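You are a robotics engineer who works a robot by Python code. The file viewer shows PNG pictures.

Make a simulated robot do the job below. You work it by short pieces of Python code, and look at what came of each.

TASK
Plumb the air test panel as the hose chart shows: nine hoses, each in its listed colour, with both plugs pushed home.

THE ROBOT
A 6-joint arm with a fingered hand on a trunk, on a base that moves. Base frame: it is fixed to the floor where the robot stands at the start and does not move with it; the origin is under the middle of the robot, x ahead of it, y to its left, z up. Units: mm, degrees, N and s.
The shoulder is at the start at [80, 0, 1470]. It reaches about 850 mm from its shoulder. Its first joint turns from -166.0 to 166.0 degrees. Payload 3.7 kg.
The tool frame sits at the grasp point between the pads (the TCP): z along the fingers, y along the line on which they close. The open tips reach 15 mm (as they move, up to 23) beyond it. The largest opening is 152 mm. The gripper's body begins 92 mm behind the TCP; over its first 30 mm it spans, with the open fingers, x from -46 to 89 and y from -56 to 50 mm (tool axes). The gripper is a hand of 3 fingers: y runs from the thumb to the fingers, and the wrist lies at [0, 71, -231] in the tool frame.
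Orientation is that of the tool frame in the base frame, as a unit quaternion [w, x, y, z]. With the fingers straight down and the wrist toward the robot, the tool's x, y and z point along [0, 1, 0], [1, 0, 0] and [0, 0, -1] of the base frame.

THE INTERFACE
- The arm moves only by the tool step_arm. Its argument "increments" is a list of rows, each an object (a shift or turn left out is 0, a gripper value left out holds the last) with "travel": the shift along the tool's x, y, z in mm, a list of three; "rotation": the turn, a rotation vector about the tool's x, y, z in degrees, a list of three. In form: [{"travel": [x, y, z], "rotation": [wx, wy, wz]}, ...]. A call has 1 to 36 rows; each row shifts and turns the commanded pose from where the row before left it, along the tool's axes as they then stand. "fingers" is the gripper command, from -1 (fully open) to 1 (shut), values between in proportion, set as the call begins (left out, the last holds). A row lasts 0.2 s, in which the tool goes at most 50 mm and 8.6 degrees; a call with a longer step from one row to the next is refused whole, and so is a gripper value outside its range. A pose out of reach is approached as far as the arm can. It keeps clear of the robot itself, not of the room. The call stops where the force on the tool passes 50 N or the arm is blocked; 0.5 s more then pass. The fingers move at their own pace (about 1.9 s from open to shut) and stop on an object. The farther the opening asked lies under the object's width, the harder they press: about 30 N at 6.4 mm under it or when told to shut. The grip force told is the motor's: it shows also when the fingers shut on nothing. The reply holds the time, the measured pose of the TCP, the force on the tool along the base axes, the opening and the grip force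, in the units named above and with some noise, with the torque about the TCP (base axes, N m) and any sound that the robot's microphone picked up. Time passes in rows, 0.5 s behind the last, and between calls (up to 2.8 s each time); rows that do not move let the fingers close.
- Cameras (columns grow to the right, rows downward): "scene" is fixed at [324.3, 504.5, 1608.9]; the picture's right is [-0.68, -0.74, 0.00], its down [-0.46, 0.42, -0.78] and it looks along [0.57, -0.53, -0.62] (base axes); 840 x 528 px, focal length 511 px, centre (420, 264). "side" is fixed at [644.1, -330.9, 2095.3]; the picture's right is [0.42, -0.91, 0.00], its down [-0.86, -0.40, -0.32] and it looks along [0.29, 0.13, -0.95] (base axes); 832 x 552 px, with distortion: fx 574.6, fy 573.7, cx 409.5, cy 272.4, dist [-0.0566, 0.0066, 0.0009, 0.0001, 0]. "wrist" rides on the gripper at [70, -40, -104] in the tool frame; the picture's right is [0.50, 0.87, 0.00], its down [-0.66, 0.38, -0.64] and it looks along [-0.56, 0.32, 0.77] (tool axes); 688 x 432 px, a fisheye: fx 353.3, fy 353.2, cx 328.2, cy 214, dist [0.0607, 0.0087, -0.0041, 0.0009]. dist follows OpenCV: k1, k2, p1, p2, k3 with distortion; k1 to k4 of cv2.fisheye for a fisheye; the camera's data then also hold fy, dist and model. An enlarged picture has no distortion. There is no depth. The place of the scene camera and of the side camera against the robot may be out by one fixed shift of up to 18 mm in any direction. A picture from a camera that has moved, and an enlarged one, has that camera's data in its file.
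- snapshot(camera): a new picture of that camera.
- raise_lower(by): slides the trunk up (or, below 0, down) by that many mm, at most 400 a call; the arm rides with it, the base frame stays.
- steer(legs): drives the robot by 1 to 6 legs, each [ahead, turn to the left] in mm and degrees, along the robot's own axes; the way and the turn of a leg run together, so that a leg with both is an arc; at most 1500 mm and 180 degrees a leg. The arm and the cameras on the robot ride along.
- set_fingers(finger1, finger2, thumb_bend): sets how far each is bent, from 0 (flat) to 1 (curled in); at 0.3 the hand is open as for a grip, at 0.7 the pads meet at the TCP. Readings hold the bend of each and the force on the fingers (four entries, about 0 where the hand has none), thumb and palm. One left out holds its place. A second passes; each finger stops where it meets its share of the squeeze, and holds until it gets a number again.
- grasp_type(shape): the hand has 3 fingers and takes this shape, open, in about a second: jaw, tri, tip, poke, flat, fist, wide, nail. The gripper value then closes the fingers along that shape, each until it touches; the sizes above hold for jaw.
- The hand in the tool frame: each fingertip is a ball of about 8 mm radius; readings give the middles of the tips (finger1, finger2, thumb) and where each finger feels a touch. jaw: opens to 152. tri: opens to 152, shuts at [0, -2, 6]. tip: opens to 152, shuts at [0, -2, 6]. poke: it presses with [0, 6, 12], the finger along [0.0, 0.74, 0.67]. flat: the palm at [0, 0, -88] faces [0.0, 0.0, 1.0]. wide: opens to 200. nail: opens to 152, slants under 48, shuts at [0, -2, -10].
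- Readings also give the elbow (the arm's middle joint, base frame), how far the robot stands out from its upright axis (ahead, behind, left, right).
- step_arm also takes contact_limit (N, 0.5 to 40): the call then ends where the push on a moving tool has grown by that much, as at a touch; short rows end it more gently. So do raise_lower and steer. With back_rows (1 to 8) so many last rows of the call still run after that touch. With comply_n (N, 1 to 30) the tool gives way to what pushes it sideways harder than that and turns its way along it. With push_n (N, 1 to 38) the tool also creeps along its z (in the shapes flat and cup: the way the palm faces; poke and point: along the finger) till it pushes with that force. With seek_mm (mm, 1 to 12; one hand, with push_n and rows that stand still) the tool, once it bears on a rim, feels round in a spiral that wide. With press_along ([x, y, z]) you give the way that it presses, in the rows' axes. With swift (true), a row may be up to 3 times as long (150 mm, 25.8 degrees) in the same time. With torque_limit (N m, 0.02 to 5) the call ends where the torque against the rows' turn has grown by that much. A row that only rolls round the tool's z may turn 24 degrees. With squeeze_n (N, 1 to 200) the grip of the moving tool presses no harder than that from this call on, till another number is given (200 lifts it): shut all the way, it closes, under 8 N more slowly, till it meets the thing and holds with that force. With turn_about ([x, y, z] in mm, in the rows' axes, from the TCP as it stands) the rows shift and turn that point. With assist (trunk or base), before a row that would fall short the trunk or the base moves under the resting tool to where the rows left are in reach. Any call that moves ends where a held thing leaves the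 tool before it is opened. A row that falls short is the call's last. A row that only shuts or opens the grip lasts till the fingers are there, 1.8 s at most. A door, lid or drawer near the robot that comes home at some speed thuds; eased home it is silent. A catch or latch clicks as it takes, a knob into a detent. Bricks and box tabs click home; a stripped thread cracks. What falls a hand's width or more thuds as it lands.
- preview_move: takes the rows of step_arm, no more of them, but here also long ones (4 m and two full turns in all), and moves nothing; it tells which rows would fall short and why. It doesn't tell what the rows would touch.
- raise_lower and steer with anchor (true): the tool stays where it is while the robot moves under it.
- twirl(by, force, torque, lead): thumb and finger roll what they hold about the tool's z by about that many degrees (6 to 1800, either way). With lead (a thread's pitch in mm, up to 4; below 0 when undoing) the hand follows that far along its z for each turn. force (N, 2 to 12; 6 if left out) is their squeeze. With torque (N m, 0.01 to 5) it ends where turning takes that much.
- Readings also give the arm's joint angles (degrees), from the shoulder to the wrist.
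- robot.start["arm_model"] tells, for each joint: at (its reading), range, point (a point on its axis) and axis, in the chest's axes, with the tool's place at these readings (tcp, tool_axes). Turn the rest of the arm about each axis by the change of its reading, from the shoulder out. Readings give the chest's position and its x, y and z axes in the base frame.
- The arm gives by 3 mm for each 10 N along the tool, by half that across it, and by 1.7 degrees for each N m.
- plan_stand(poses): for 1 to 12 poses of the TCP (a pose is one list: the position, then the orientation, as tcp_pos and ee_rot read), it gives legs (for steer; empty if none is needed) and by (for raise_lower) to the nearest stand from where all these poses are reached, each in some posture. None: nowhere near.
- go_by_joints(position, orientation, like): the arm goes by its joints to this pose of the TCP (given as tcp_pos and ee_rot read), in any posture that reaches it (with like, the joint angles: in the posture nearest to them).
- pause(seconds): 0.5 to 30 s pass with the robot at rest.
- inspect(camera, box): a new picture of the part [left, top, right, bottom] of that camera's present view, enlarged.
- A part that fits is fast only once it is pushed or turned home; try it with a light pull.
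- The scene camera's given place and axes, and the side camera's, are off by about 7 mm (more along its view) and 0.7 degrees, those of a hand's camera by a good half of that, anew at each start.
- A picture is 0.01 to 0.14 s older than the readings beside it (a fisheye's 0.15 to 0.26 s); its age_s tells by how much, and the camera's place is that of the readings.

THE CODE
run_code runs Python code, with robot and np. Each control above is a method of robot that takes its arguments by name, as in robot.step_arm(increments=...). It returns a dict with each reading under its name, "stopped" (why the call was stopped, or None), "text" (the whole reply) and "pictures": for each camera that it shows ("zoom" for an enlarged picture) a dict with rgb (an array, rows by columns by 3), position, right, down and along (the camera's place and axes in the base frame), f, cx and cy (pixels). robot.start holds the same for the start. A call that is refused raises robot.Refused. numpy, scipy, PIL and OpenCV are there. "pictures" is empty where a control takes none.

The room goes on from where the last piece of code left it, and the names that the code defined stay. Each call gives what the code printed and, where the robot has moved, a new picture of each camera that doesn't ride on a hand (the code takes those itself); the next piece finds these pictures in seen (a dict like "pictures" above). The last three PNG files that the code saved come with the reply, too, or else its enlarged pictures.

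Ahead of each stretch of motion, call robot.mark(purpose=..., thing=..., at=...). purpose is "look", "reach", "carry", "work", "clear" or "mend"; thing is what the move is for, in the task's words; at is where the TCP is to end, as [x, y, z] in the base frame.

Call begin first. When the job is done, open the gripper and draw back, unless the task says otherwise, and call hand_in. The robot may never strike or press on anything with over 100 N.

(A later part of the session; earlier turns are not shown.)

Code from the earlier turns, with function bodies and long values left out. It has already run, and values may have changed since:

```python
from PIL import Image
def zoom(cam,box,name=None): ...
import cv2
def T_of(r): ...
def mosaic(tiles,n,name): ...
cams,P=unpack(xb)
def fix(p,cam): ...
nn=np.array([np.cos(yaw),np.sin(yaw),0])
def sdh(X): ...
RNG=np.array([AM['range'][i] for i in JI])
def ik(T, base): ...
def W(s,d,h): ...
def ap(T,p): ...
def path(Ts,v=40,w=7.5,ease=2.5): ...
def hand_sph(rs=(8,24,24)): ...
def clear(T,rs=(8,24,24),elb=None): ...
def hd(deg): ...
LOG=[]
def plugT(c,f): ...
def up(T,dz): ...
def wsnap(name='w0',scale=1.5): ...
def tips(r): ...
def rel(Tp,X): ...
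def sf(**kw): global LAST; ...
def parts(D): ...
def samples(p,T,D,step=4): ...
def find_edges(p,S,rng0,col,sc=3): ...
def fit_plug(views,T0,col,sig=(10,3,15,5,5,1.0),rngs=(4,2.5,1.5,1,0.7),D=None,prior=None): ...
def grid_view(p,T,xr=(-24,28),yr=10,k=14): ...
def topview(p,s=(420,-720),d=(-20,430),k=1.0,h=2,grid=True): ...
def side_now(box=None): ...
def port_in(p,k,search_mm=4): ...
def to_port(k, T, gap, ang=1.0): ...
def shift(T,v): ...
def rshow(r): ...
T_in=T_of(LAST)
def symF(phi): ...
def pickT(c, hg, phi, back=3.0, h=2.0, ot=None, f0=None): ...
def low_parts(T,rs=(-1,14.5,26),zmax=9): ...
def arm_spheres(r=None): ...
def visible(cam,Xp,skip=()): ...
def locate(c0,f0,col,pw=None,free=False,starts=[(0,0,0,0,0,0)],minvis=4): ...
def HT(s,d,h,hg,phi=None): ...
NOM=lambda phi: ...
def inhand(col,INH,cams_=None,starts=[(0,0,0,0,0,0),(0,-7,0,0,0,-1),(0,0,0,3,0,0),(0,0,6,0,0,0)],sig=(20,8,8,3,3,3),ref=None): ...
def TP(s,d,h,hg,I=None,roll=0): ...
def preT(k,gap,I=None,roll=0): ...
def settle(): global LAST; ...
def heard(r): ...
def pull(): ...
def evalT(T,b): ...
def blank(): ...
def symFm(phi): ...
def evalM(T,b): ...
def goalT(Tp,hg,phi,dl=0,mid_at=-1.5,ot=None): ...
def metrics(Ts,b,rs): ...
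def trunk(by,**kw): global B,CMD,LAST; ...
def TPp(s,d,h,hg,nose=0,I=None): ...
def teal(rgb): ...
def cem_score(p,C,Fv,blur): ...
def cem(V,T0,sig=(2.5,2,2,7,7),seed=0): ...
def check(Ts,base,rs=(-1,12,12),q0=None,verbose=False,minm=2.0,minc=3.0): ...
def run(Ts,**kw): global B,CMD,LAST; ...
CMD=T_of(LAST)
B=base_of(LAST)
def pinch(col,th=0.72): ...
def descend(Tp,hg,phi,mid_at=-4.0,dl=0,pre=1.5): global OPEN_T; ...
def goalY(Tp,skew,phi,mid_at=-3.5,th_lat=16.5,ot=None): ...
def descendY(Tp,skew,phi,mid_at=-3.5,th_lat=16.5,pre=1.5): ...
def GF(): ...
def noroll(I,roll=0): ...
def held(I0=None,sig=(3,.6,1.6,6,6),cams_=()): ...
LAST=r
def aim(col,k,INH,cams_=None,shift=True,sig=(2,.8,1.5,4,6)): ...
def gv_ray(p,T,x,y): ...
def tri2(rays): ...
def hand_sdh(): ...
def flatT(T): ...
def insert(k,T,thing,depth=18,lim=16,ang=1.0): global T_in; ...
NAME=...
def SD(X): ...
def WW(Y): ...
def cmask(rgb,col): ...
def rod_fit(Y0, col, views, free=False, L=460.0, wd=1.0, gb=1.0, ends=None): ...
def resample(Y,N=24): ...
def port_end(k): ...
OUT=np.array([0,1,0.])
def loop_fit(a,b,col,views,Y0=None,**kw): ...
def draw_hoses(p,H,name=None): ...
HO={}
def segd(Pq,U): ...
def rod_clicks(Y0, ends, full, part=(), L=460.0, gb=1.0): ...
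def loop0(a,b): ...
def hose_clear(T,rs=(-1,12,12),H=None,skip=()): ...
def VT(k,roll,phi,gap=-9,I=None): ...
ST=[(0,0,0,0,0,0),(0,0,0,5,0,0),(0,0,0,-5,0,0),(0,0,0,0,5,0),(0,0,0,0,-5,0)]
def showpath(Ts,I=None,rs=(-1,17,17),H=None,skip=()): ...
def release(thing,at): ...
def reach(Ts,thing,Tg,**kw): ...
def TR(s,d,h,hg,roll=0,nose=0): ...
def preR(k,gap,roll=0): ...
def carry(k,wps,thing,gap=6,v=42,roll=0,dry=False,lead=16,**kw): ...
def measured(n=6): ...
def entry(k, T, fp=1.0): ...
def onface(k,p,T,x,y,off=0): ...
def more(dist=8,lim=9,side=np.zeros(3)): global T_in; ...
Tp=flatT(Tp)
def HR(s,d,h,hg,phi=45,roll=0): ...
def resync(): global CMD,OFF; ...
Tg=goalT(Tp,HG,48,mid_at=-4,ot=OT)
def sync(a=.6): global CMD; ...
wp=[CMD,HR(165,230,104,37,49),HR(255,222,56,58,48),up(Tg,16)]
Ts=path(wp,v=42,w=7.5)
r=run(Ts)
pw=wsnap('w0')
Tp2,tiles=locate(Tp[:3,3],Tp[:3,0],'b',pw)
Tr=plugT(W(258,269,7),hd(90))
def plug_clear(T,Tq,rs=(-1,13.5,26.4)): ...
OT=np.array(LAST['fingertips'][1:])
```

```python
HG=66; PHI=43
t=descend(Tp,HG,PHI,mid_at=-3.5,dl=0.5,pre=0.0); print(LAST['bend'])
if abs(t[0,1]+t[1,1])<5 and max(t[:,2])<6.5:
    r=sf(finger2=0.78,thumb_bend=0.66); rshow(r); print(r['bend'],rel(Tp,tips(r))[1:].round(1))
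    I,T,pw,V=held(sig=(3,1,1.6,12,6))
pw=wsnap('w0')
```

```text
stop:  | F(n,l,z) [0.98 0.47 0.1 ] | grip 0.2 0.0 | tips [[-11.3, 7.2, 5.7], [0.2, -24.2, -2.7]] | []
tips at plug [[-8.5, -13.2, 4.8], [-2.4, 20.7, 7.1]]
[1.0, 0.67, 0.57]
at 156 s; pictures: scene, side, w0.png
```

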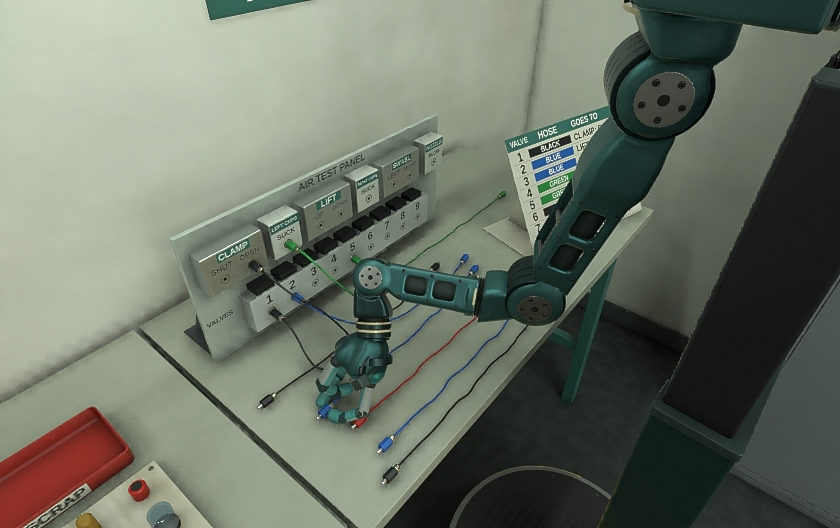

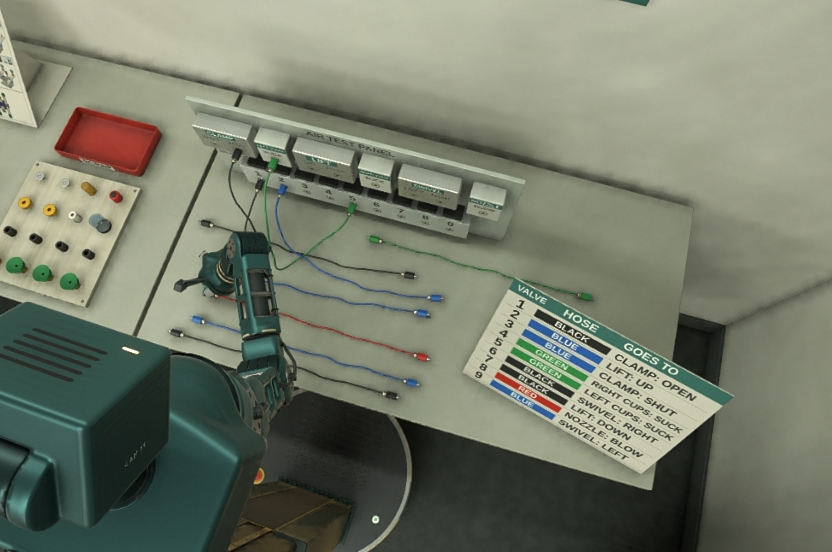

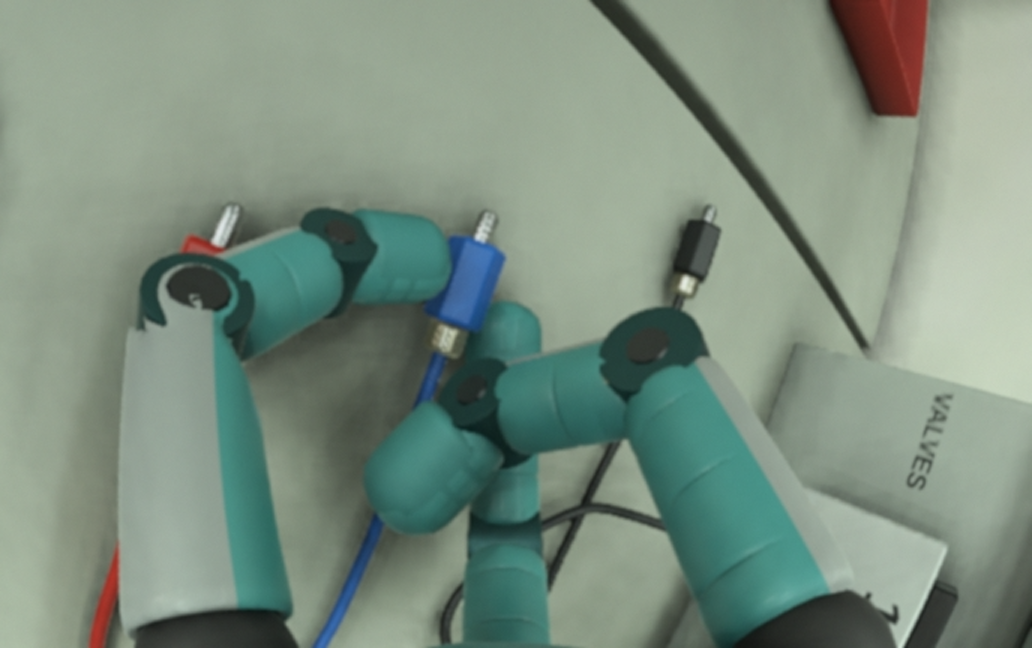

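```python
r=sf(finger2=0.78,thumb_bend=0.66); rshow(r); print(r['bend'],rel(Tp,tips(r))[1:].round(1))
I,T,pw,V=held(sig=(3,1,1.6,12,6))
Image.fromarray(cv2.resize(pw['rgb'],None,fx=1.,fy=1.,interpolation=cv2.INTER_CUBIC)).save('w0.png')
```

```text
stop:  | F(n,l,z) [-0.28  0.14  6.1 ] | grip 25.9 25.6 | tips [[-9.4, 6.6, 4.9], [-0.2, -11.9, 3.7]] | ['mean force: [-0.29, -0.31, 2.83]', 'touch: [-, [-10.0, 1.2, 8.2], [-3.7, -10.1, 9.3]]']
[1.0, 0.69, 0.68] [[ -8.6 -12.5   8.5]
 [ -0.8   6.7   8.5]]
held [19.1] pos [ 3.39  1.47 -7.  ] yaw -3.1 pitch(nose down) 1.0  | tips [[-2.9, -12.0, 6.9], [-4.0, 8.7, 6.9]] dist 20.7 | at [283.11 205.23   9.41] 67.9
at 158 s; pictures: scene, side, m1.png, w0.png
```

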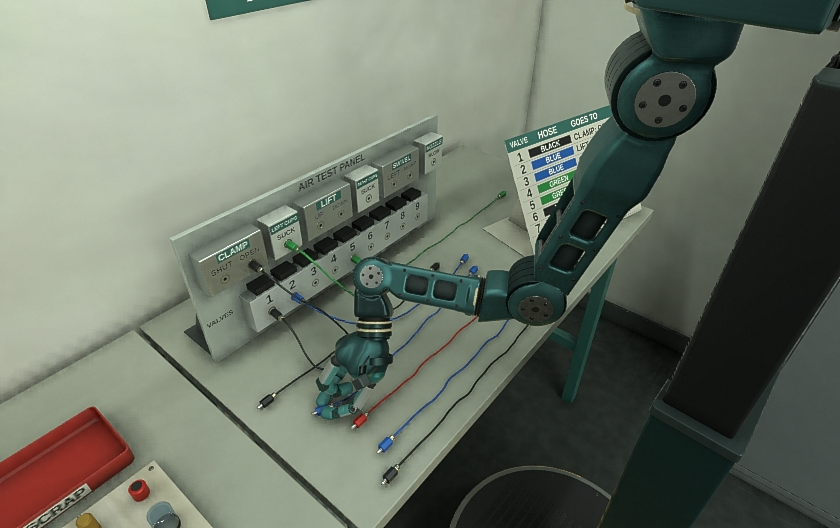

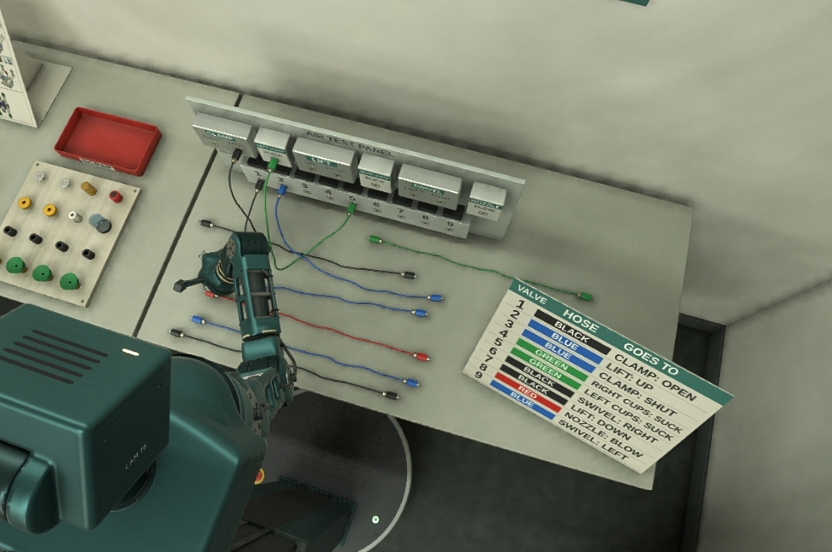

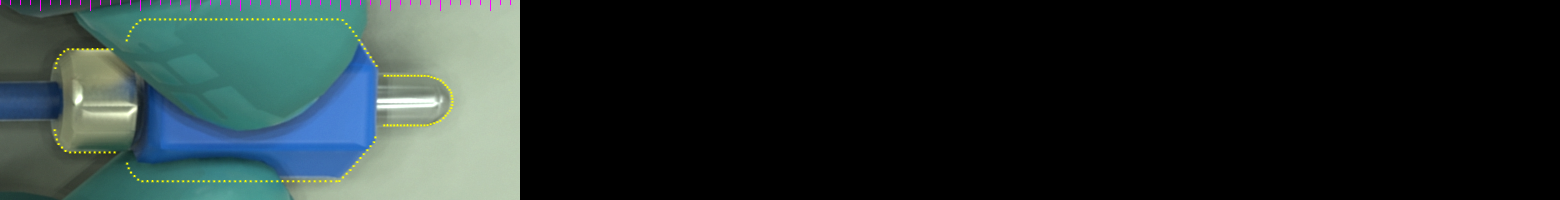

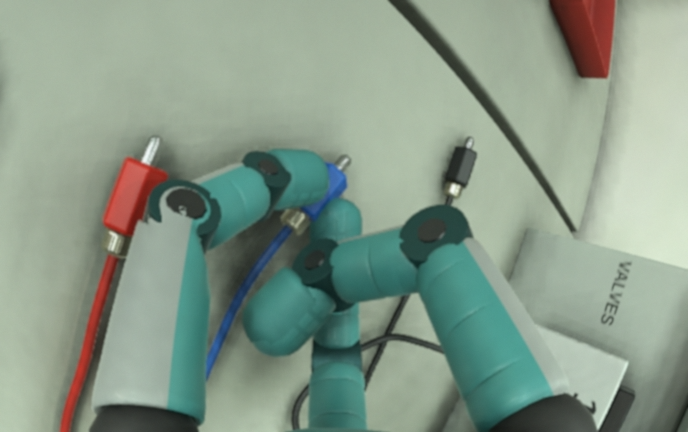

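```python
INH=I.copy(); resync()
wps=[TR(280,207,28,66),TR(210,220,72,46),TR(125,220,105,26,0,3),TR(55,175,118,8,14,6),TR(55,105,102,0,30,3)]
Ts=carry('3',wps,'',roll=34,dry=True,lead=14)
```

```text
offset [-2.2 -0.5  1.5] [ 0.4 -0.1  0.1]
OK rows 17 margin (2.4, 8, [-1.0, -18.0, 132.0, 46.0, -97.0, 42.0]) jump 9.6 {'manif': (21.9, 'f2', 16), 'table': (12.1, 'f2', 0)}
[282. 205.  15.] 67 m 14 ((12.1, 'f2'), 'table') {}
[275. 208.  36.] 64 m 12 ((33.5, 'f2'), 'table') {}
[252. 213.  53.] 57 m 12 ((50.5, 'f2'), 'table') {}
[226. 218.  65.] 50 m 13 ((62.2, 'f2'), 'table') {}
[198. 221.  78.] 43 m 13 ((75.0, 'f2'), 'table') {}
[168. 222.  90.] 36 m 9 ((88.0, 'f2'), 'table') {}
[138. 221. 101.] 29 m 5 ((98.8, 'f2'), 'table') {}
[110. 217. 108.] 23 m 2 ((104.7, 'f2'), 'table') {}
[ 82. 205. 113.] 17 m 2 ((107.4, 'f2'), 'table') {}
[ 61. 188. 117.] 11 m 3 ((108.3, 'f2'), 'table') {}
[ 54. 165. 117.] 6 m 6 ((106.0, 'f2'), 'table') {}
[ 54. 141. 113.] 3 m 10 ((98.4, 'f2'), 'table') {}
[ 55. 110. 104.] 0 m 14 ((86.9, 'f2'), 'table') {}
[74. 80. 90.] 0 m 19 ((71.9, 'f2'), 'table') {}
[103.  56.  78.] 0 m 23 ((51.3, 'f2'), 'manif') {'5': (12, 'th', 340)}
[111.  35.  75.] 0 m 27 ((29.9, 'f2'), 'manif') {}
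[110.  27.  75.] 0 m 28 ((21.9, 'f2'), 'manif') {}
[110.  12.  75.] 0 m 31 ((6.9, 'f2'), 'manif') {}
at 158 s; pictures: none.png
```

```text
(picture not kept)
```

```python
wps=[TR(280,207,28,66),TR(210,218,74,46),TR(125,214,110,26,0,2),TR(55,168,118,8,14,5),TR(55,105,102,0,30,3)]
r=carry('3',wps,'blue plug to valve 3',roll=34,lead=14,gap=7); resync()
I,T,pw,V=aim('b','3',INH)
a=zoom('scene',[220,220,500,420]); Image.fromarray(a['rgb']).save('a.png')
```

```text
OK rows 17 margin (4.6, 8, [-1.0, -16.0, 131.0, 46.0, -99.0, 44.0]) jump 9.6 {'manif': (22.9, 'f2', 16), 'table': (12.1, 'f2', 0)}
stop:  | F(n,l,z) [-0.28  0.14 -0.4 ] | grip 22.2 21.8 | tips [[-10.7, 5.5, 5.5], [-0.1, -11.4, 5.2]] | ['touch: [-, [-10.3, 0.8, 9.1], [-4.2, -8.9, 11.0]]']
offset [-0.3 -0.9  1.1] [ 0.2  0.1 -0. ]
 port off [-0.78  0.08]; port off [0.12 0.1 ]; port off [-0.07 -0.06];['side', 'scene']
   [16.3, 15.4, 13.8] to port: pos [-27.16  -1.86  -1.65] yaw -7.6 pitch(nose down) -6.7  TIP [-6.49 -4.6   0.8 ]
   [16.3, 15.4, 13.8] to port: pos [-27.16  -1.86  -1.64] yaw -7.6 pitch(nose down) -6.7  TIP [-6.49 -4.6   0.8 ]
 in pinch pos [ 4.54 -1.27 -8.23] yaw 0.7 pitch(nose down) -8.5
at 162 s; pictures: scene, side, m1.png, a.png
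```

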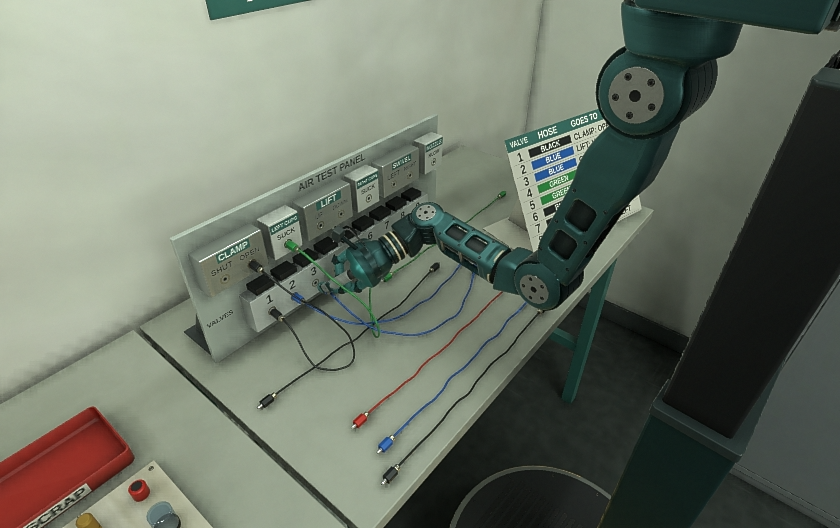

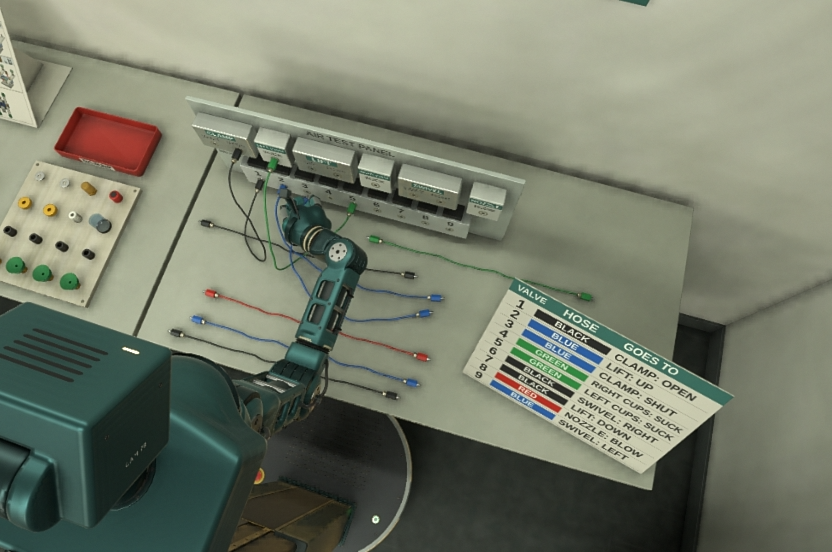

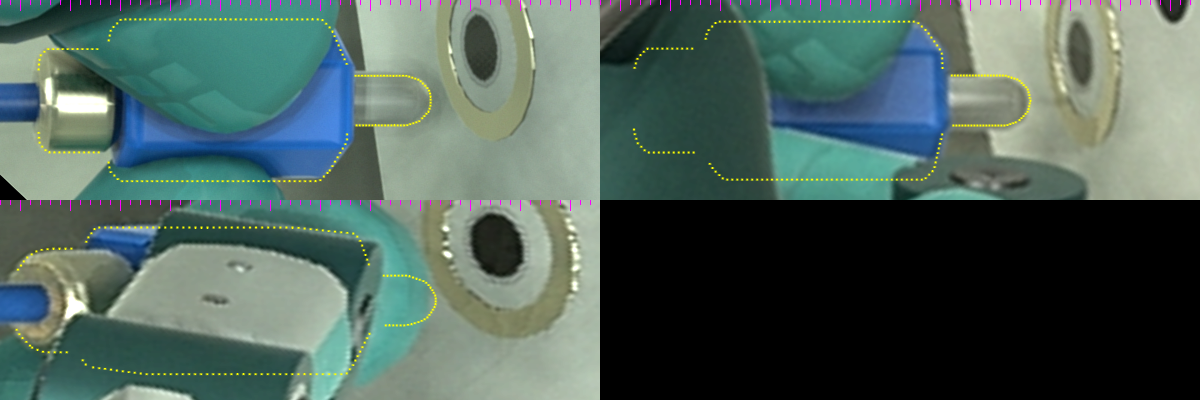

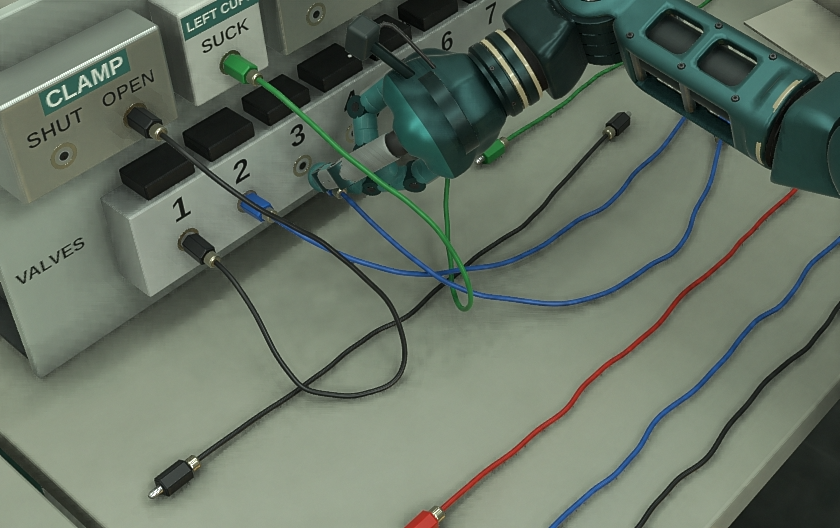

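```python
def best_entry(k,T,minc=3.0):
    for fp in(1,.8,.6,.4,.2,0):
        import io,contextlib
        with contextlib.redirect_stdout(io.StringIO()): fn=entry(k,T,fp)
        Tq=fn(9.5)@fn.E; c=clear(Tq,(-1,12,12)); m=ik(Tq,B)[0][1]; m2=ik(fn(-2)@fn.E,B)[0][1]
        if min(v[0] for v in c.values())>minc and min(m,m2)>3: break
    fn=entry(k,T,fp); print('fp',fp,min((v,k_) for k_,v in c.items()),'margin',round(min(m,m2),1),{k_:v for k_,v in hose_clear(Tq).items() if v[0]<10}); return fn
def line_up(k,T,thing,gap=2.2,minc=3.0):
    fn=best_entry(k,T,minc)
    robot.mark(purpose='work',thing='push %s home in %s'%(thing,NAME.get(k,'valve '+k)),at=[float(a) for a in (fn(9)@fn.E)[:3,3]])
    r=run(path([CMD,fn(-gap)],v=3.5,w=3.5,ease=0)); rshow(r)
INH=I.copy()
line_up('3',T,'the blue plug')
I,T,pw,V=aim('b','3',INH)
```

```text
pitch err 9.9 yaw err 2.1 side shift 0.8
fp 0.8 ((4.0, 'f1'), 'manif') margin 30.0 {}
stop:  | F(n,l,z) [-0.83 -0.19 -0.2 ] | grip 22.2 21.7 | tips [[-10.7, 5.5, 5.5], [-0.1, -11.4, 5.2]] | ['touch: [-, [-10.2, 0.6, 8.9], [-5.5, -9.1, 11.3]]']
 port off [-1.01  0.82]; port off [0.12 0.1 ]; port off [-0.07 -0.08];['side', 'scene']
   [16.0, 15.6, 16.1] to port: pos [-24.66   0.45  -1.66] yaw -1.0 pitch(nose down) -0.4  TIP [-3.66  0.1  -1.52]
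   [16.3, 15.2, 16.0] to port: pos [-24.72   0.45  -1.68] yaw -0.9 pitch(nose down) -0.9  TIP [-3.72  0.11 -1.36]
 in pinch pos [ 5.1  -0.6  -7.83] yaw -0.2 pitch(nose down) -7.6
at 163 s; pictures: scene, side, m1.png
```

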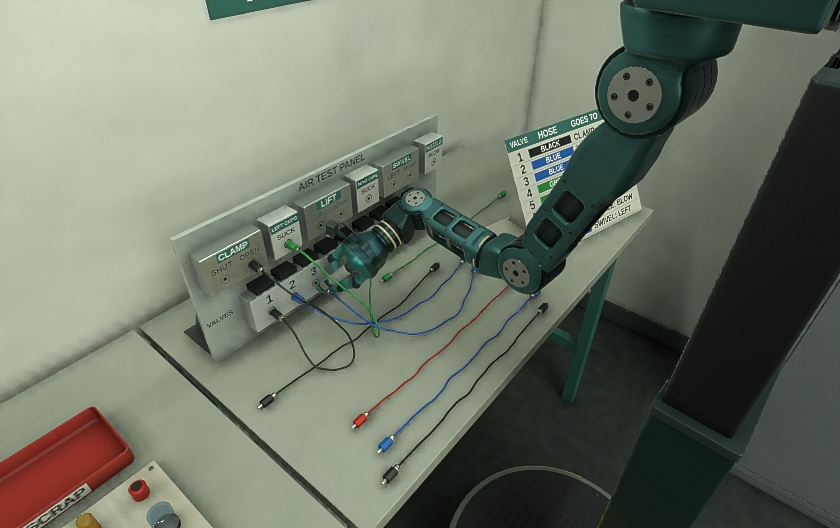

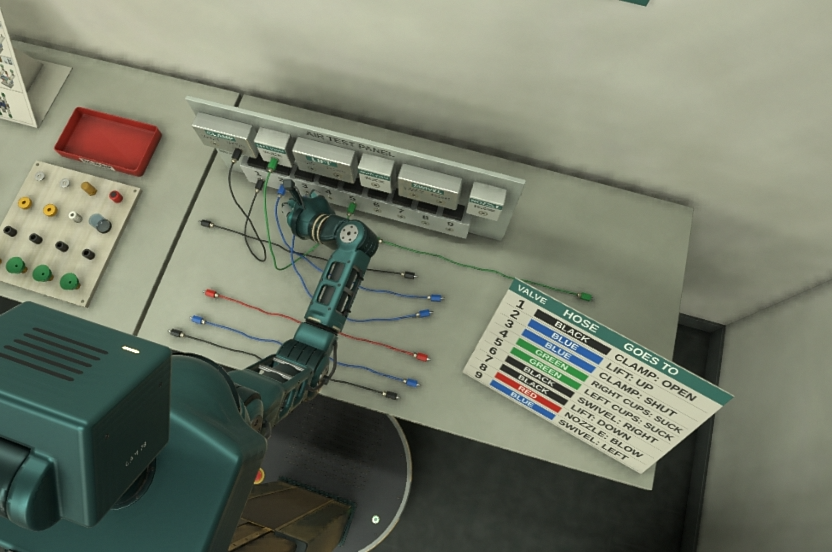

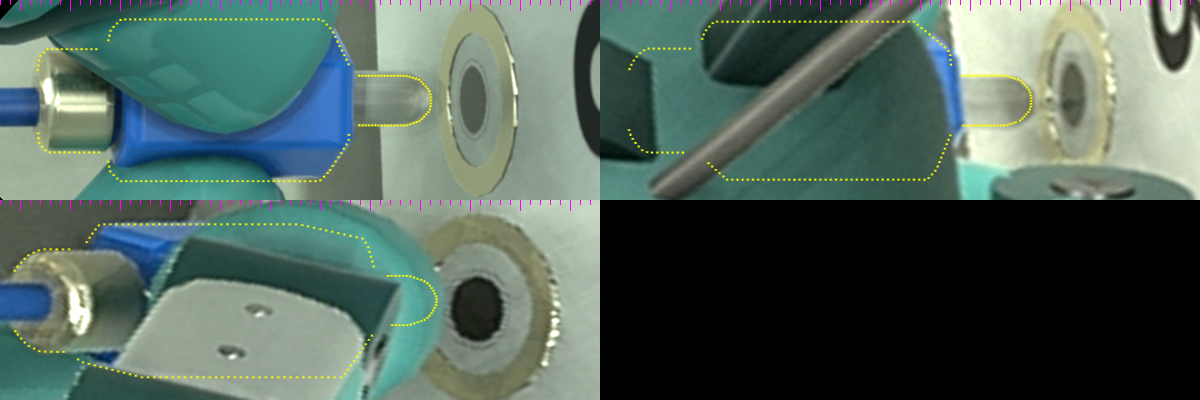

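```python
def push(k,T,depth=16,lim=16,minc=3.0):
    global T_in
    fn=best_entry(k,T,minc); gap=-(ap(T,[21,0,0])-P[k])@nn; Tb=T_of(LAST)
    g=min(gap,2.2)
    Ts=path([CMD,fn(-g)],v=3,w=3,ease=0)+[fn(a) for a in [-.8,.8]+list(np.linspace(2.6,depth,int(np.ceil((depth-2.6)/2.2))+1)) if a<=depth]
    r=run(Ts,contact_limit=lim); rshow(r); T_in=T_of(r); print('f1 force',r['finger forces'][0],'tip depth by TCP',round((T_in[:3,3]-Tb[:3,3])@nn-gap,1))
    return bool(heard(r))
def tug(k,thing):
    robot.mark(purpose='work',thing='light pull on %s in %s'%(thing,NAME.get(k,'valve '+k)),at=[float(a) for a in T_of(LAST)[:3,3]]); ok=pull(); print('holds',ok); return ok
INH=I.copy()
ok=push('3',T,depth=16,lim=15); print(ok)
if ok: tug('3','the blue plug')
I,T,pw,V=aim('b','3',INH,cams_=[],shift=False)
```

```text
pitch err 0.9 yaw err 0.6 side shift 0.1
fp 0.6 ((3.1, 'f1'), 'solen') margin 28.7 {}
stop:  | F(n,l,z) [-10.    -0.71   0.5 ] | grip 21.1 21.7 | tips [[-10.7, 5.5, 5.5], [-0.1, -11.4, 5.2]] | ['touch: [-, [-10.2, 2.2, 8.7], [-4.2, -9.2, 11.1]]', 'heard: snap']
f1 force 0.0 tip depth by TCP 9.7
True
pull 4.3 N, moved -0.6 []
holds True
 port off [1.17 1.92];[]
   [13.5] to port: pos [-10.71  -0.04   1.25] yaw -5.9 pitch(nose down) -4.8  TIP [10.11 -2.21  3.  ]
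   [15.2] to port: pos [-7.67 -0.51  1.99] yaw -2.3 pitch(nose down) -6.1  TIP [13.19 -1.34  4.2 ]
 in pinch pos [ 8.98 -0.73 -4.47] yaw 1.7 pitch(nose down) -12.9
at 166 s; pictures: scene, side, m1.png
```

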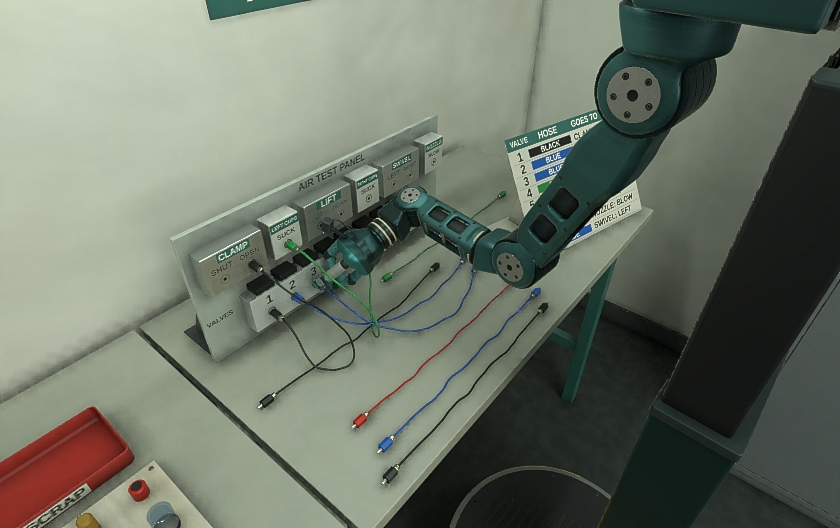

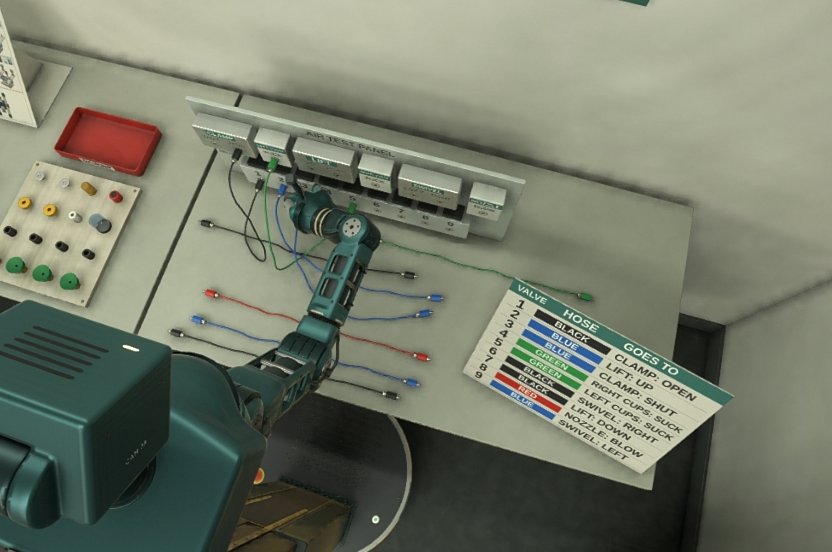

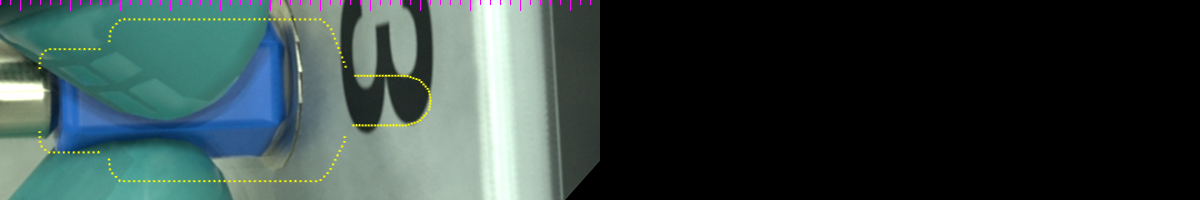

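```python
Tp,t2=locate(W(-58,43,7),hd(90),'g',starts=ST,minvis=-12); mosaic(t2,4,'m1'); Tp=flatT(Tp)
va=fix(zoom('scene',[220,220,500,420]),'scene'); vb=side_now([190,130,470,340])
Image.fromarray(va['rgb']).save('a.png'); Image.fromarray(vb['rgb']).save('b.png')
OT=np.array([[-11.6,6.9,5.8],[0,-25.8,1.1]])
for phi in(44,47,50):
    for hg in(48,54,60,66):
        G=goalT(Tp,hg,phi,mid_at=-3.5,ot=OT); print(phi,hg,evalT(G,B),evalT(up(G,16),B),{k:v for k,v in hose_clear(G,(-1,14,26)).items() if v[0]<20})
```

```text
plug at [-58.01  43.07   6.86] heading 89.3 roll,pitch [6.78 0.38] ['scene'] [88] [0.07]
44 48 (8, (27.1, 'f2'), 'manif') (4, (21.3, 'f2'), 'manif') {}
44 54 (9, (15.4, 'wrist'), 'upper') (5, (15.4, 'wrist'), 'upper') {}
44 60 (14, (0.1, 'wrist'), 'upper') (6, (0.1, 'wrist'), 'upper') {}
44 66 None (14, (-15.2, 'wrist'), 'upper') {}
47 48 (9, (28.6, 'f2'), 'manif') (5, (21.9, 'f2'), 'manif') {}
47 54 (11, (21.4, 'wrist'), 'upper') (6, (17.8, 'f2'), 'manif') {}
47 60 (15, (5.3, 'wrist'), 'upper') (8, (5.3, 'wrist'), 'upper') {}
47 66 None None {}
50 48 (11, (29.9, 'f2'), 'manif') (7, (22.4, 'f2'), 'manif') {}
50 54 (12, (23.6, 'f2'), 'manif') (7, (18.4, 'f2'), 'manif') {}
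50 60 None (10, (10.2, 'wrist'), 'upper') {}
50 66 None None {}
at 166 s; pictures: m1.png, a.png, b.png
```

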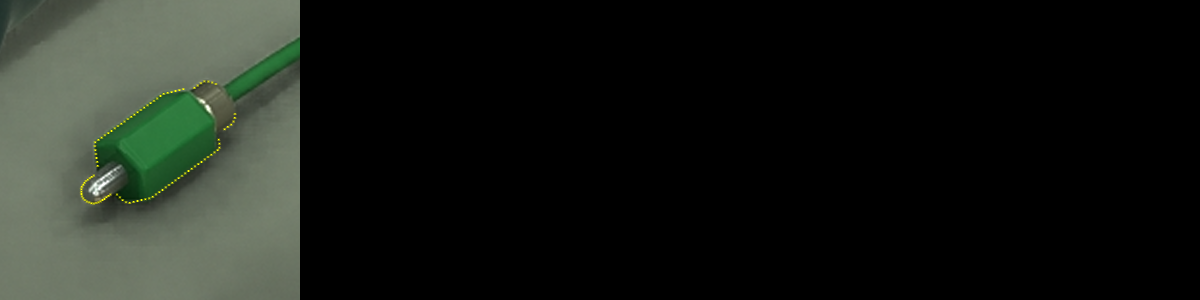

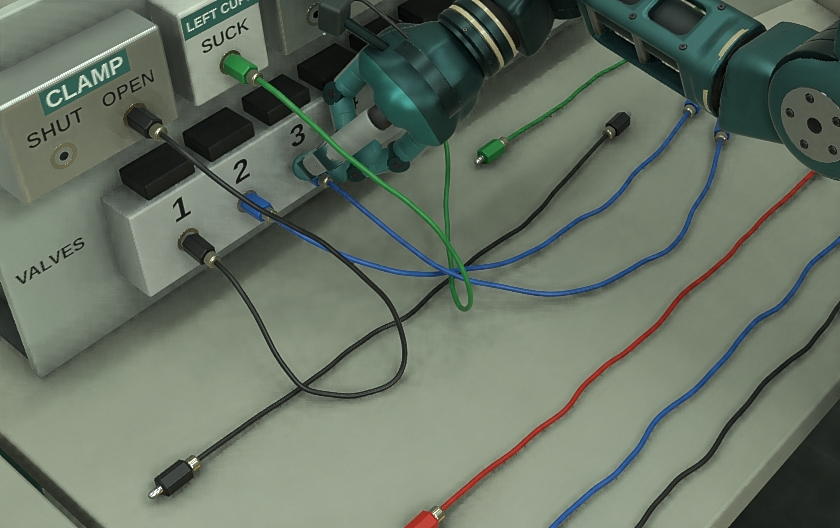

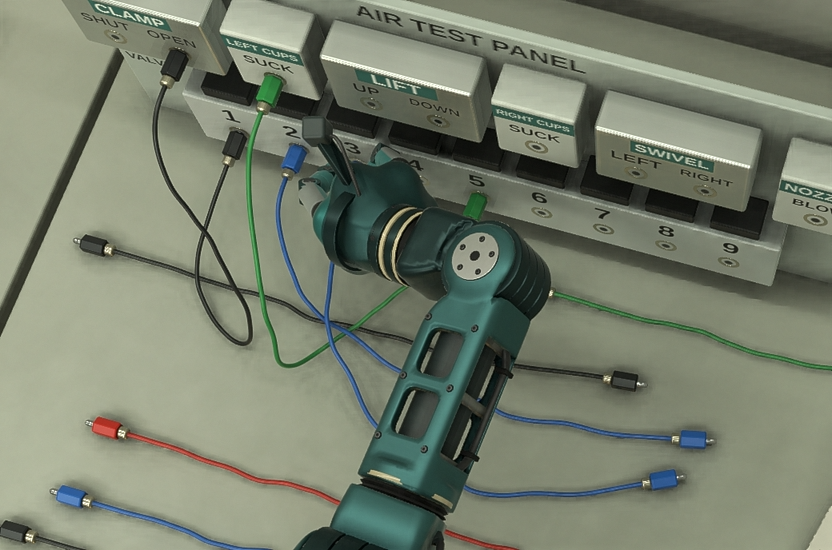

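```python
FILLED=['1','OPEN','5','LCUP','2','3']
Y0=resample([port_end('3'),[108,90,60],[75,160,25],[0,215,4],[-100,210,2],[-195,183,7]])
HO['3']=rod_clicks(Y0,(port_end('3'),OUT,np.array([-195,183,7.]),np.array([-1,-.2,0.])),[],[(va,[(335,188),(380,228),(430,262),(490,287),(555,294),(610,277),(660,255),(690,225),(712,165)]),(vb,[(330,270),(328,320),(345,375),(372,422),(470,491),(520,496),(580,491),(635,485)])])
_hc=hose_clear if '_hc' not in globals() else _hc
def hose_clear(T,rs=(-1,12,12),H=None,skip=()):
    o=_hc(T,rs,H,skip); S,N=hand_sph(rs); Y=SD(ap(T,S[:,:3]))
    for k in FILLED:
        c=sdh(P[k]); d=np.hypot(np.hypot(Y[:,0]-c[0],Y[:,2]-c[2]),np.maximum(Y[:,1]-c[1]-24,0))-8-S[:,3]; o['P'+k]=(int(round(d.min())),N[d.argmin()])
    return o
HG=54; Tg=goalT(Tp,HG,48,mid_at=-3.5,ot=OT); C=T_of(LAST); G_=C@symF(43)
wp=[C,shift(C,-nn*16+G_[:3,2]*17),HR(60,80,122,0,42,20),HR(-15,100,108,10,48),HR(-56,72,56,36,50),up(Tg,16)]
Ts=path(wp,v=42,w=7.5); print(check(Ts,B,(-1,17,17))); showpath(Ts); blank()
```

```text
NOT OK rows 15 margin (1.5, 11, [22.0, 20.0, 74.0, 39.0, -113.0, -12.0]) jump 14.0 {'manif': (11.0, 'f1', 0), 'solen': (8.9, 'f1', 0), 'upper': (23.4, 'wrist', 14), 'table': (18.1, 'f2', 14)}
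False
[103.  21.  87.] 5 m 28 ((8.9, 'f1'), 'solen') {'3': (11, 'f2', 0), 'P3': (2, 'f2')}
[ 93.  37. 100.] 5 m 25 ((26.6, 'f1'), 'solen') {}
[ 78.  63. 116.] 2 m 23 ((50.5, 'f1'), 'upper') {}
[ 62.  79. 122.] 0 m 22 ((68.3, 'f1'), 'upper') {}
[ 39.  87. 120.] 1 m 20 ((79.0, 'f1'), 'upper') {}
[ 17.  94. 117.] 3 m 17 ((84.6, 'f2'), 'manif') {}
[ -5.  98. 111.] 7 m 13 ((88.4, 'f2'), 'manif') {}
[-24.  99. 102.] 14 m 9 ((87.8, 'f2'), 'manif') {}
[-38.  93.  88.] 21 m 5 ((78.8, 'f2'), 'table') {}
[-49.  85.  73.] 28 m 3 ((63.6, 'f2'), 'table') {}
[-55.  74.  59.] 34 m 1 ((49.3, 'f2'), 'table') {}
[-58.  63.  47.] 42 m 1 ((37.1, 'f2'), 'table') {}
[-61.  49.  36.] 48 m 2 ((26.2, 'f2'), 'table') {}
[-62.  40.  30.] 53 m 5 ((20.1, 'f2'), 'table') {}
[-63.  37.  28.] 54 m 6 ((17.6, 'f2'), 'manif') {}
at 166 s; pictures: none.png
```

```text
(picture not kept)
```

```python
wp=[C,shift(C,-nn*16+G_[:3,2]*17),HR(60,80,122,0,42,20),HR(-15,98,104,6,50),HR(-54,68,46,30,52),up(Tg,14)]
Ts=path(wp,v=42,w=7.5); ok=check(Ts,B,(-1,17,17),minm=3.5); showpath(Ts[8:])
assert ok
release('the blue plug in valve 3',wp[1]); sync()
C=CMD.copy(); wp[0]=C; wp[1]=shift(C,-nn*16+G_[:3,2]*17); Ts=path(wp,v=42,w=7.5); PHI=48
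reach(Ts,'left plug of the second green hose, for valve 4',Tg); resync()
pw=wsnap('w0')
Tp2,tiles=locate(Tp[:3,3],Tp[:3,0],'g',pw); mosaic(tiles,3,'m1')
print(rel(Tp,tips(LAST))[1:].round(1),LAST['bend'],LAST['joint angles'])
```

```text
OK rows 15 margin (5.5, 12, [21.0, 29.0, 56.0, 34.0, -109.0, -23.0]) jump 14.1 {'manif': (11.3, 'f1', 0), 'solen': (9.1, 'f1', 0), 'upper': (23.4, 'wrist', 14), 'table': (16.1, 'f2', 14)}
[-43.  84.  68.] 19 m 11 ((58.9, 'f2'), 'table') {}
[-52.  73.  51.] 27 m 9 ((42.0, 'f2'), 'table') {}
[-56.  63.  41.] 34 m 7 ((31.6, 'f2'), 'table') {}
[-59.  53.  34.] 41 m 5 ((24.1, 'f2'), 'table') {}
[-61.  44.  28.] 48 m 5 ((18.8, 'f2'), 'table') {}
[-62.  39.  26.] 53 m 6 ((16.6, 'f2'), 'table') {}
[-63.  37.  26.] 54 m 7 ((16.1, 'f2'), 'table') {}
stop:  | F(n,l,z) [-0.49 -1.34 -0.4 ] | grip 1.3 0.0 | tips [[-12.9, 7.0, 6.2], [0.0, -25.7, 0.3]] | ['mean force: [1.07, 0.01, -0.11]', 'touch: [-, [-10.7, 0.7, 9.3], -]']
sync [-2.  -0.3 -1.2] [-0.2  0.  -0.3] F [-0.3 -1.4 -0.4]
OK rows 15 margin (5.5, 12, [21.0, 29.0, 56.0, 34.0, -109.0, -23.0]) jump 13.6 {'manif': (13.4, 'f1', 0), 'solen': (12.6, 'f1', 0), 'upper': (23.4, 'wrist', 14), 'table': (16.1, 'f2', 14)}
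stop:  | F(n,l,z) [0.13 0.18 0.2 ] | grip 0.1 0.0 | tips [[-12.9, 7.0, 6.2], [0.0, -25.7, 0.3]] | []
offset [-0.4 -0.4  0.4] [ 0.1 -0.   0.4]
plug at [-57.09  41.53   7.28] heading 91.7 roll,pitch [ 5.07 -0.91] ['scene'] [79, 57] [0.16, 0.66]
[[-11.3 -16.5  18.1]
 [  2.1  16.5  18.2]] [1.0, 0.67, 0.58] [20.2, 35.4, 0.0, 43.1, 29.7, -107.7, -30.1]
at 171 s; pictures: scene, side, w0.png, m1.png
```

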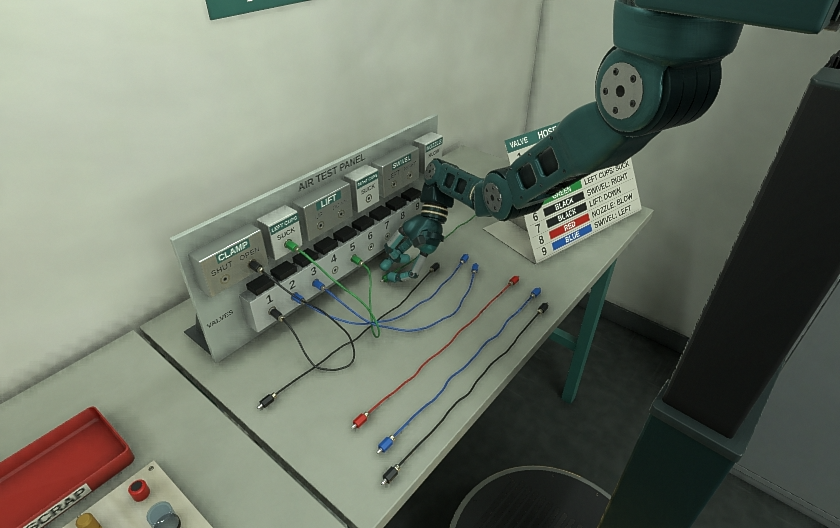

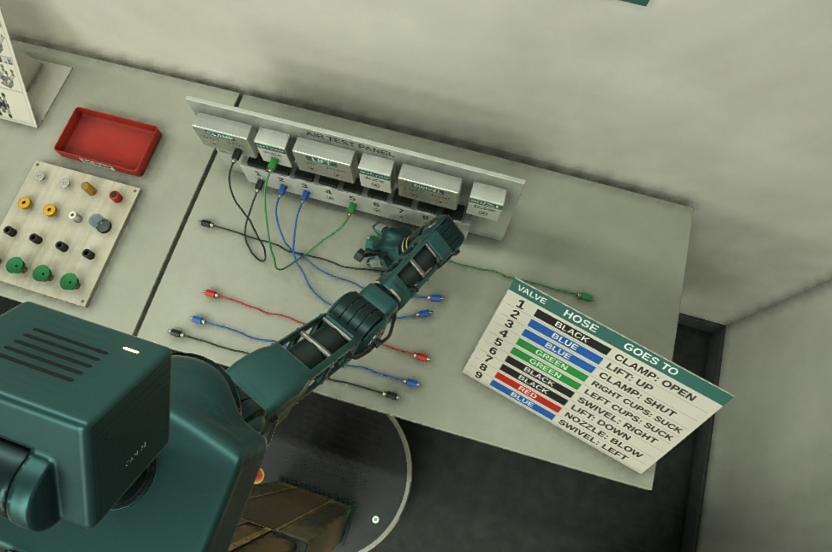

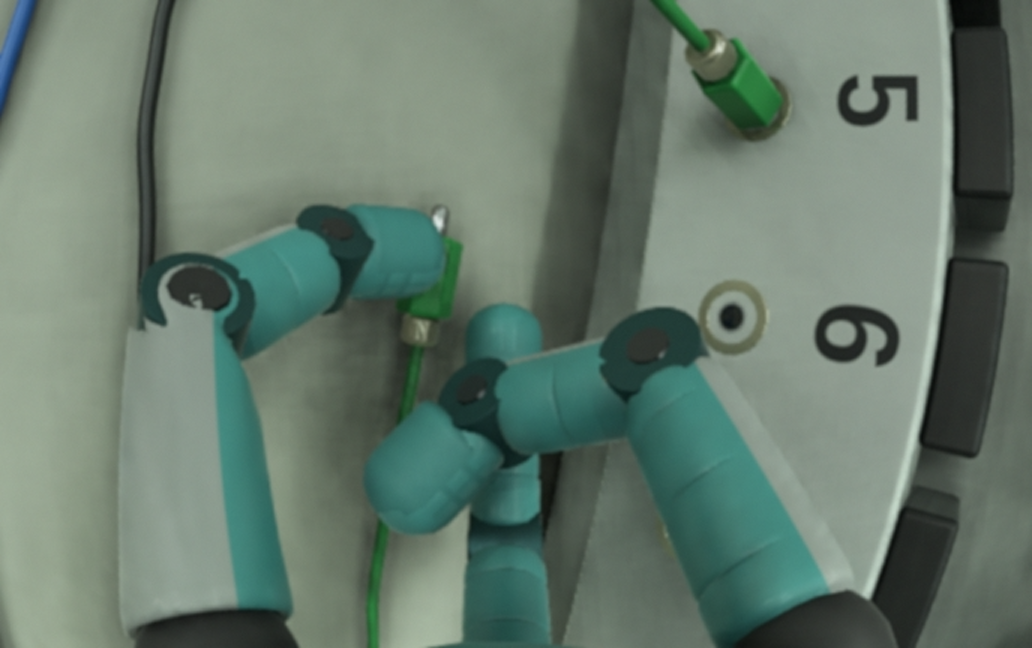

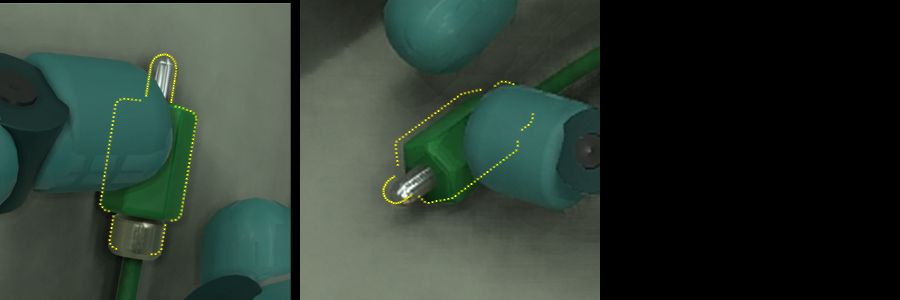

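```python
Tp=plugT(W(-57.3,41.9,7),hd(90))
print(ik(goalT(Tp,HG,PHI,mid_at=-3,ot=np.array(LAST['fingertips'][1:])),B)[0][0].round(1))
t=descend(Tp,HG,PHI,mid_at=-3,dl=0.5,pre=0.0); print(LAST['bend'])
pw=wsnap('w0')
```

```text
[  19.8   37.4   35.8   29.3 -102.7  -32. ]
stop:  | F(n,l,z) [-0.66 -0.41  0.7 ] | grip 0.6 0.0 | tips [[-11.4, 6.8, 6.8], [-0.1, -23.0, -3.0]] | ['touch: [-, [-19.8, 5.8, 11.2], -]']
tips at plug [[-8.3, -16.7, 4.0], [1.3, 15.1, 6.8]]
[1.0, 0.67, 0.57]
at 172 s; pictures: scene, side, w0.png
```

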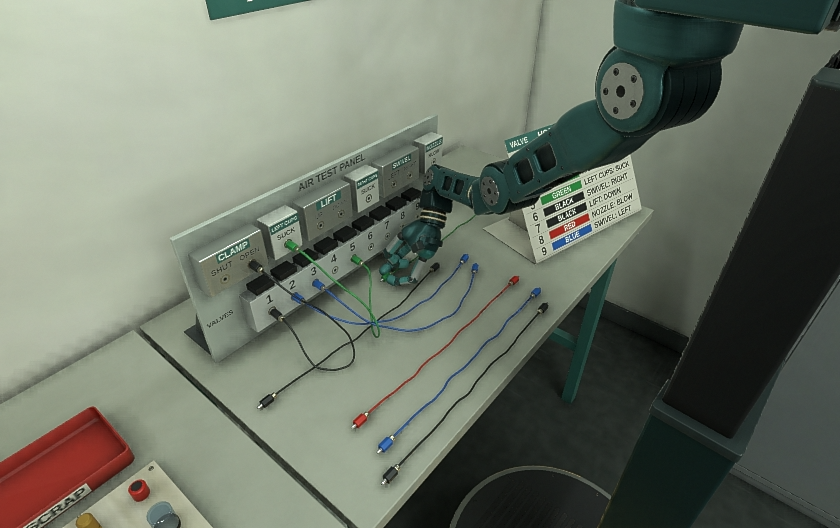

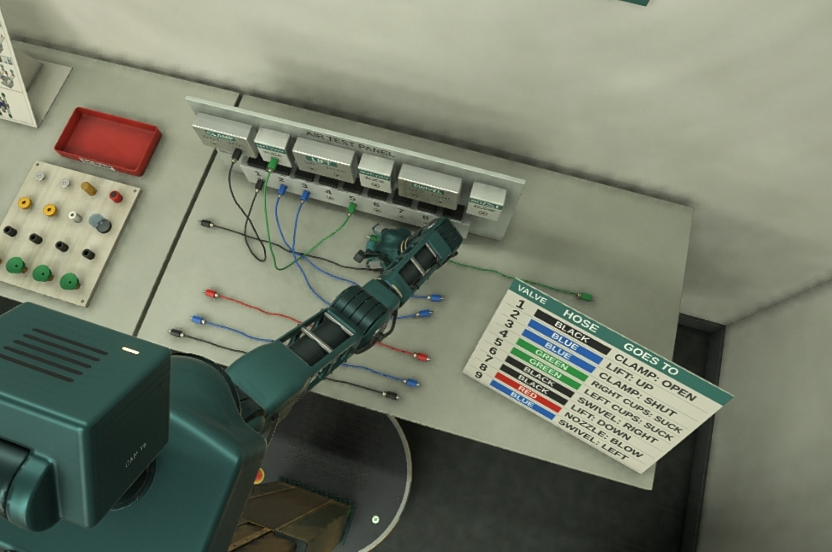

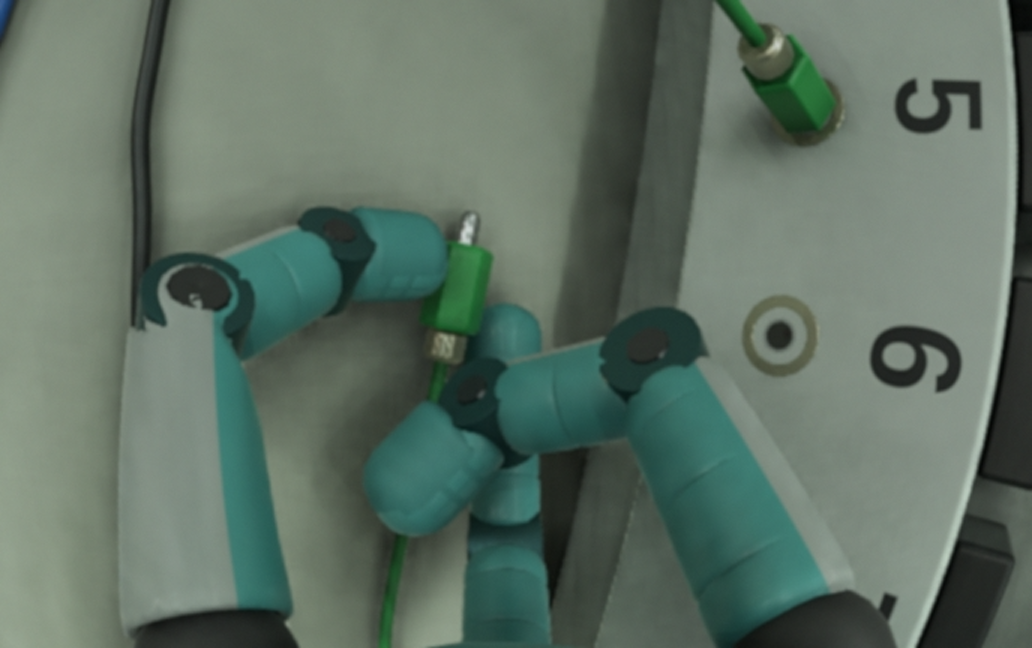

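```python
r=sf(finger2=0.78,thumb_bend=0.66); rshow(r); print(r['bend'],rel(Tp,tips(r))[1:].round(1))
I,T,pw,V=held(sig=(3,1,1.6,12,6))
Image.fromarray(pw['rgb']).save('w0.png')
```

```text
stop:  | F(n,l,z) [-1.33  0.59  5.1 ] | grip 22.5 22.5 | tips [[-10.9, 6.4, 5.4], [-0.2, -11.4, 4.1]] | ['mean force: [-0.4, -0.19, 2.63]', 'touch: [-, [-9.7, 1.7, 7.0], [-3.9, -9.7, 8.8]]']
[1.0, 0.69, 0.68] [[-10.  -15.7   7.5]
 [  1.5   1.6   8.7]]
held [21.0] pos [ 2.46  1.19 -6.25] yaw -1.4 pitch(nose down) 0.8  | tips [[-2.3, -11.7, 6.2], [-2.8, 9.1, 6.2]] dist 20.8 | at [-57.54  35.27  10.23] 55.1
at 174 s; pictures: scene, side, m1.png, w0.png
```

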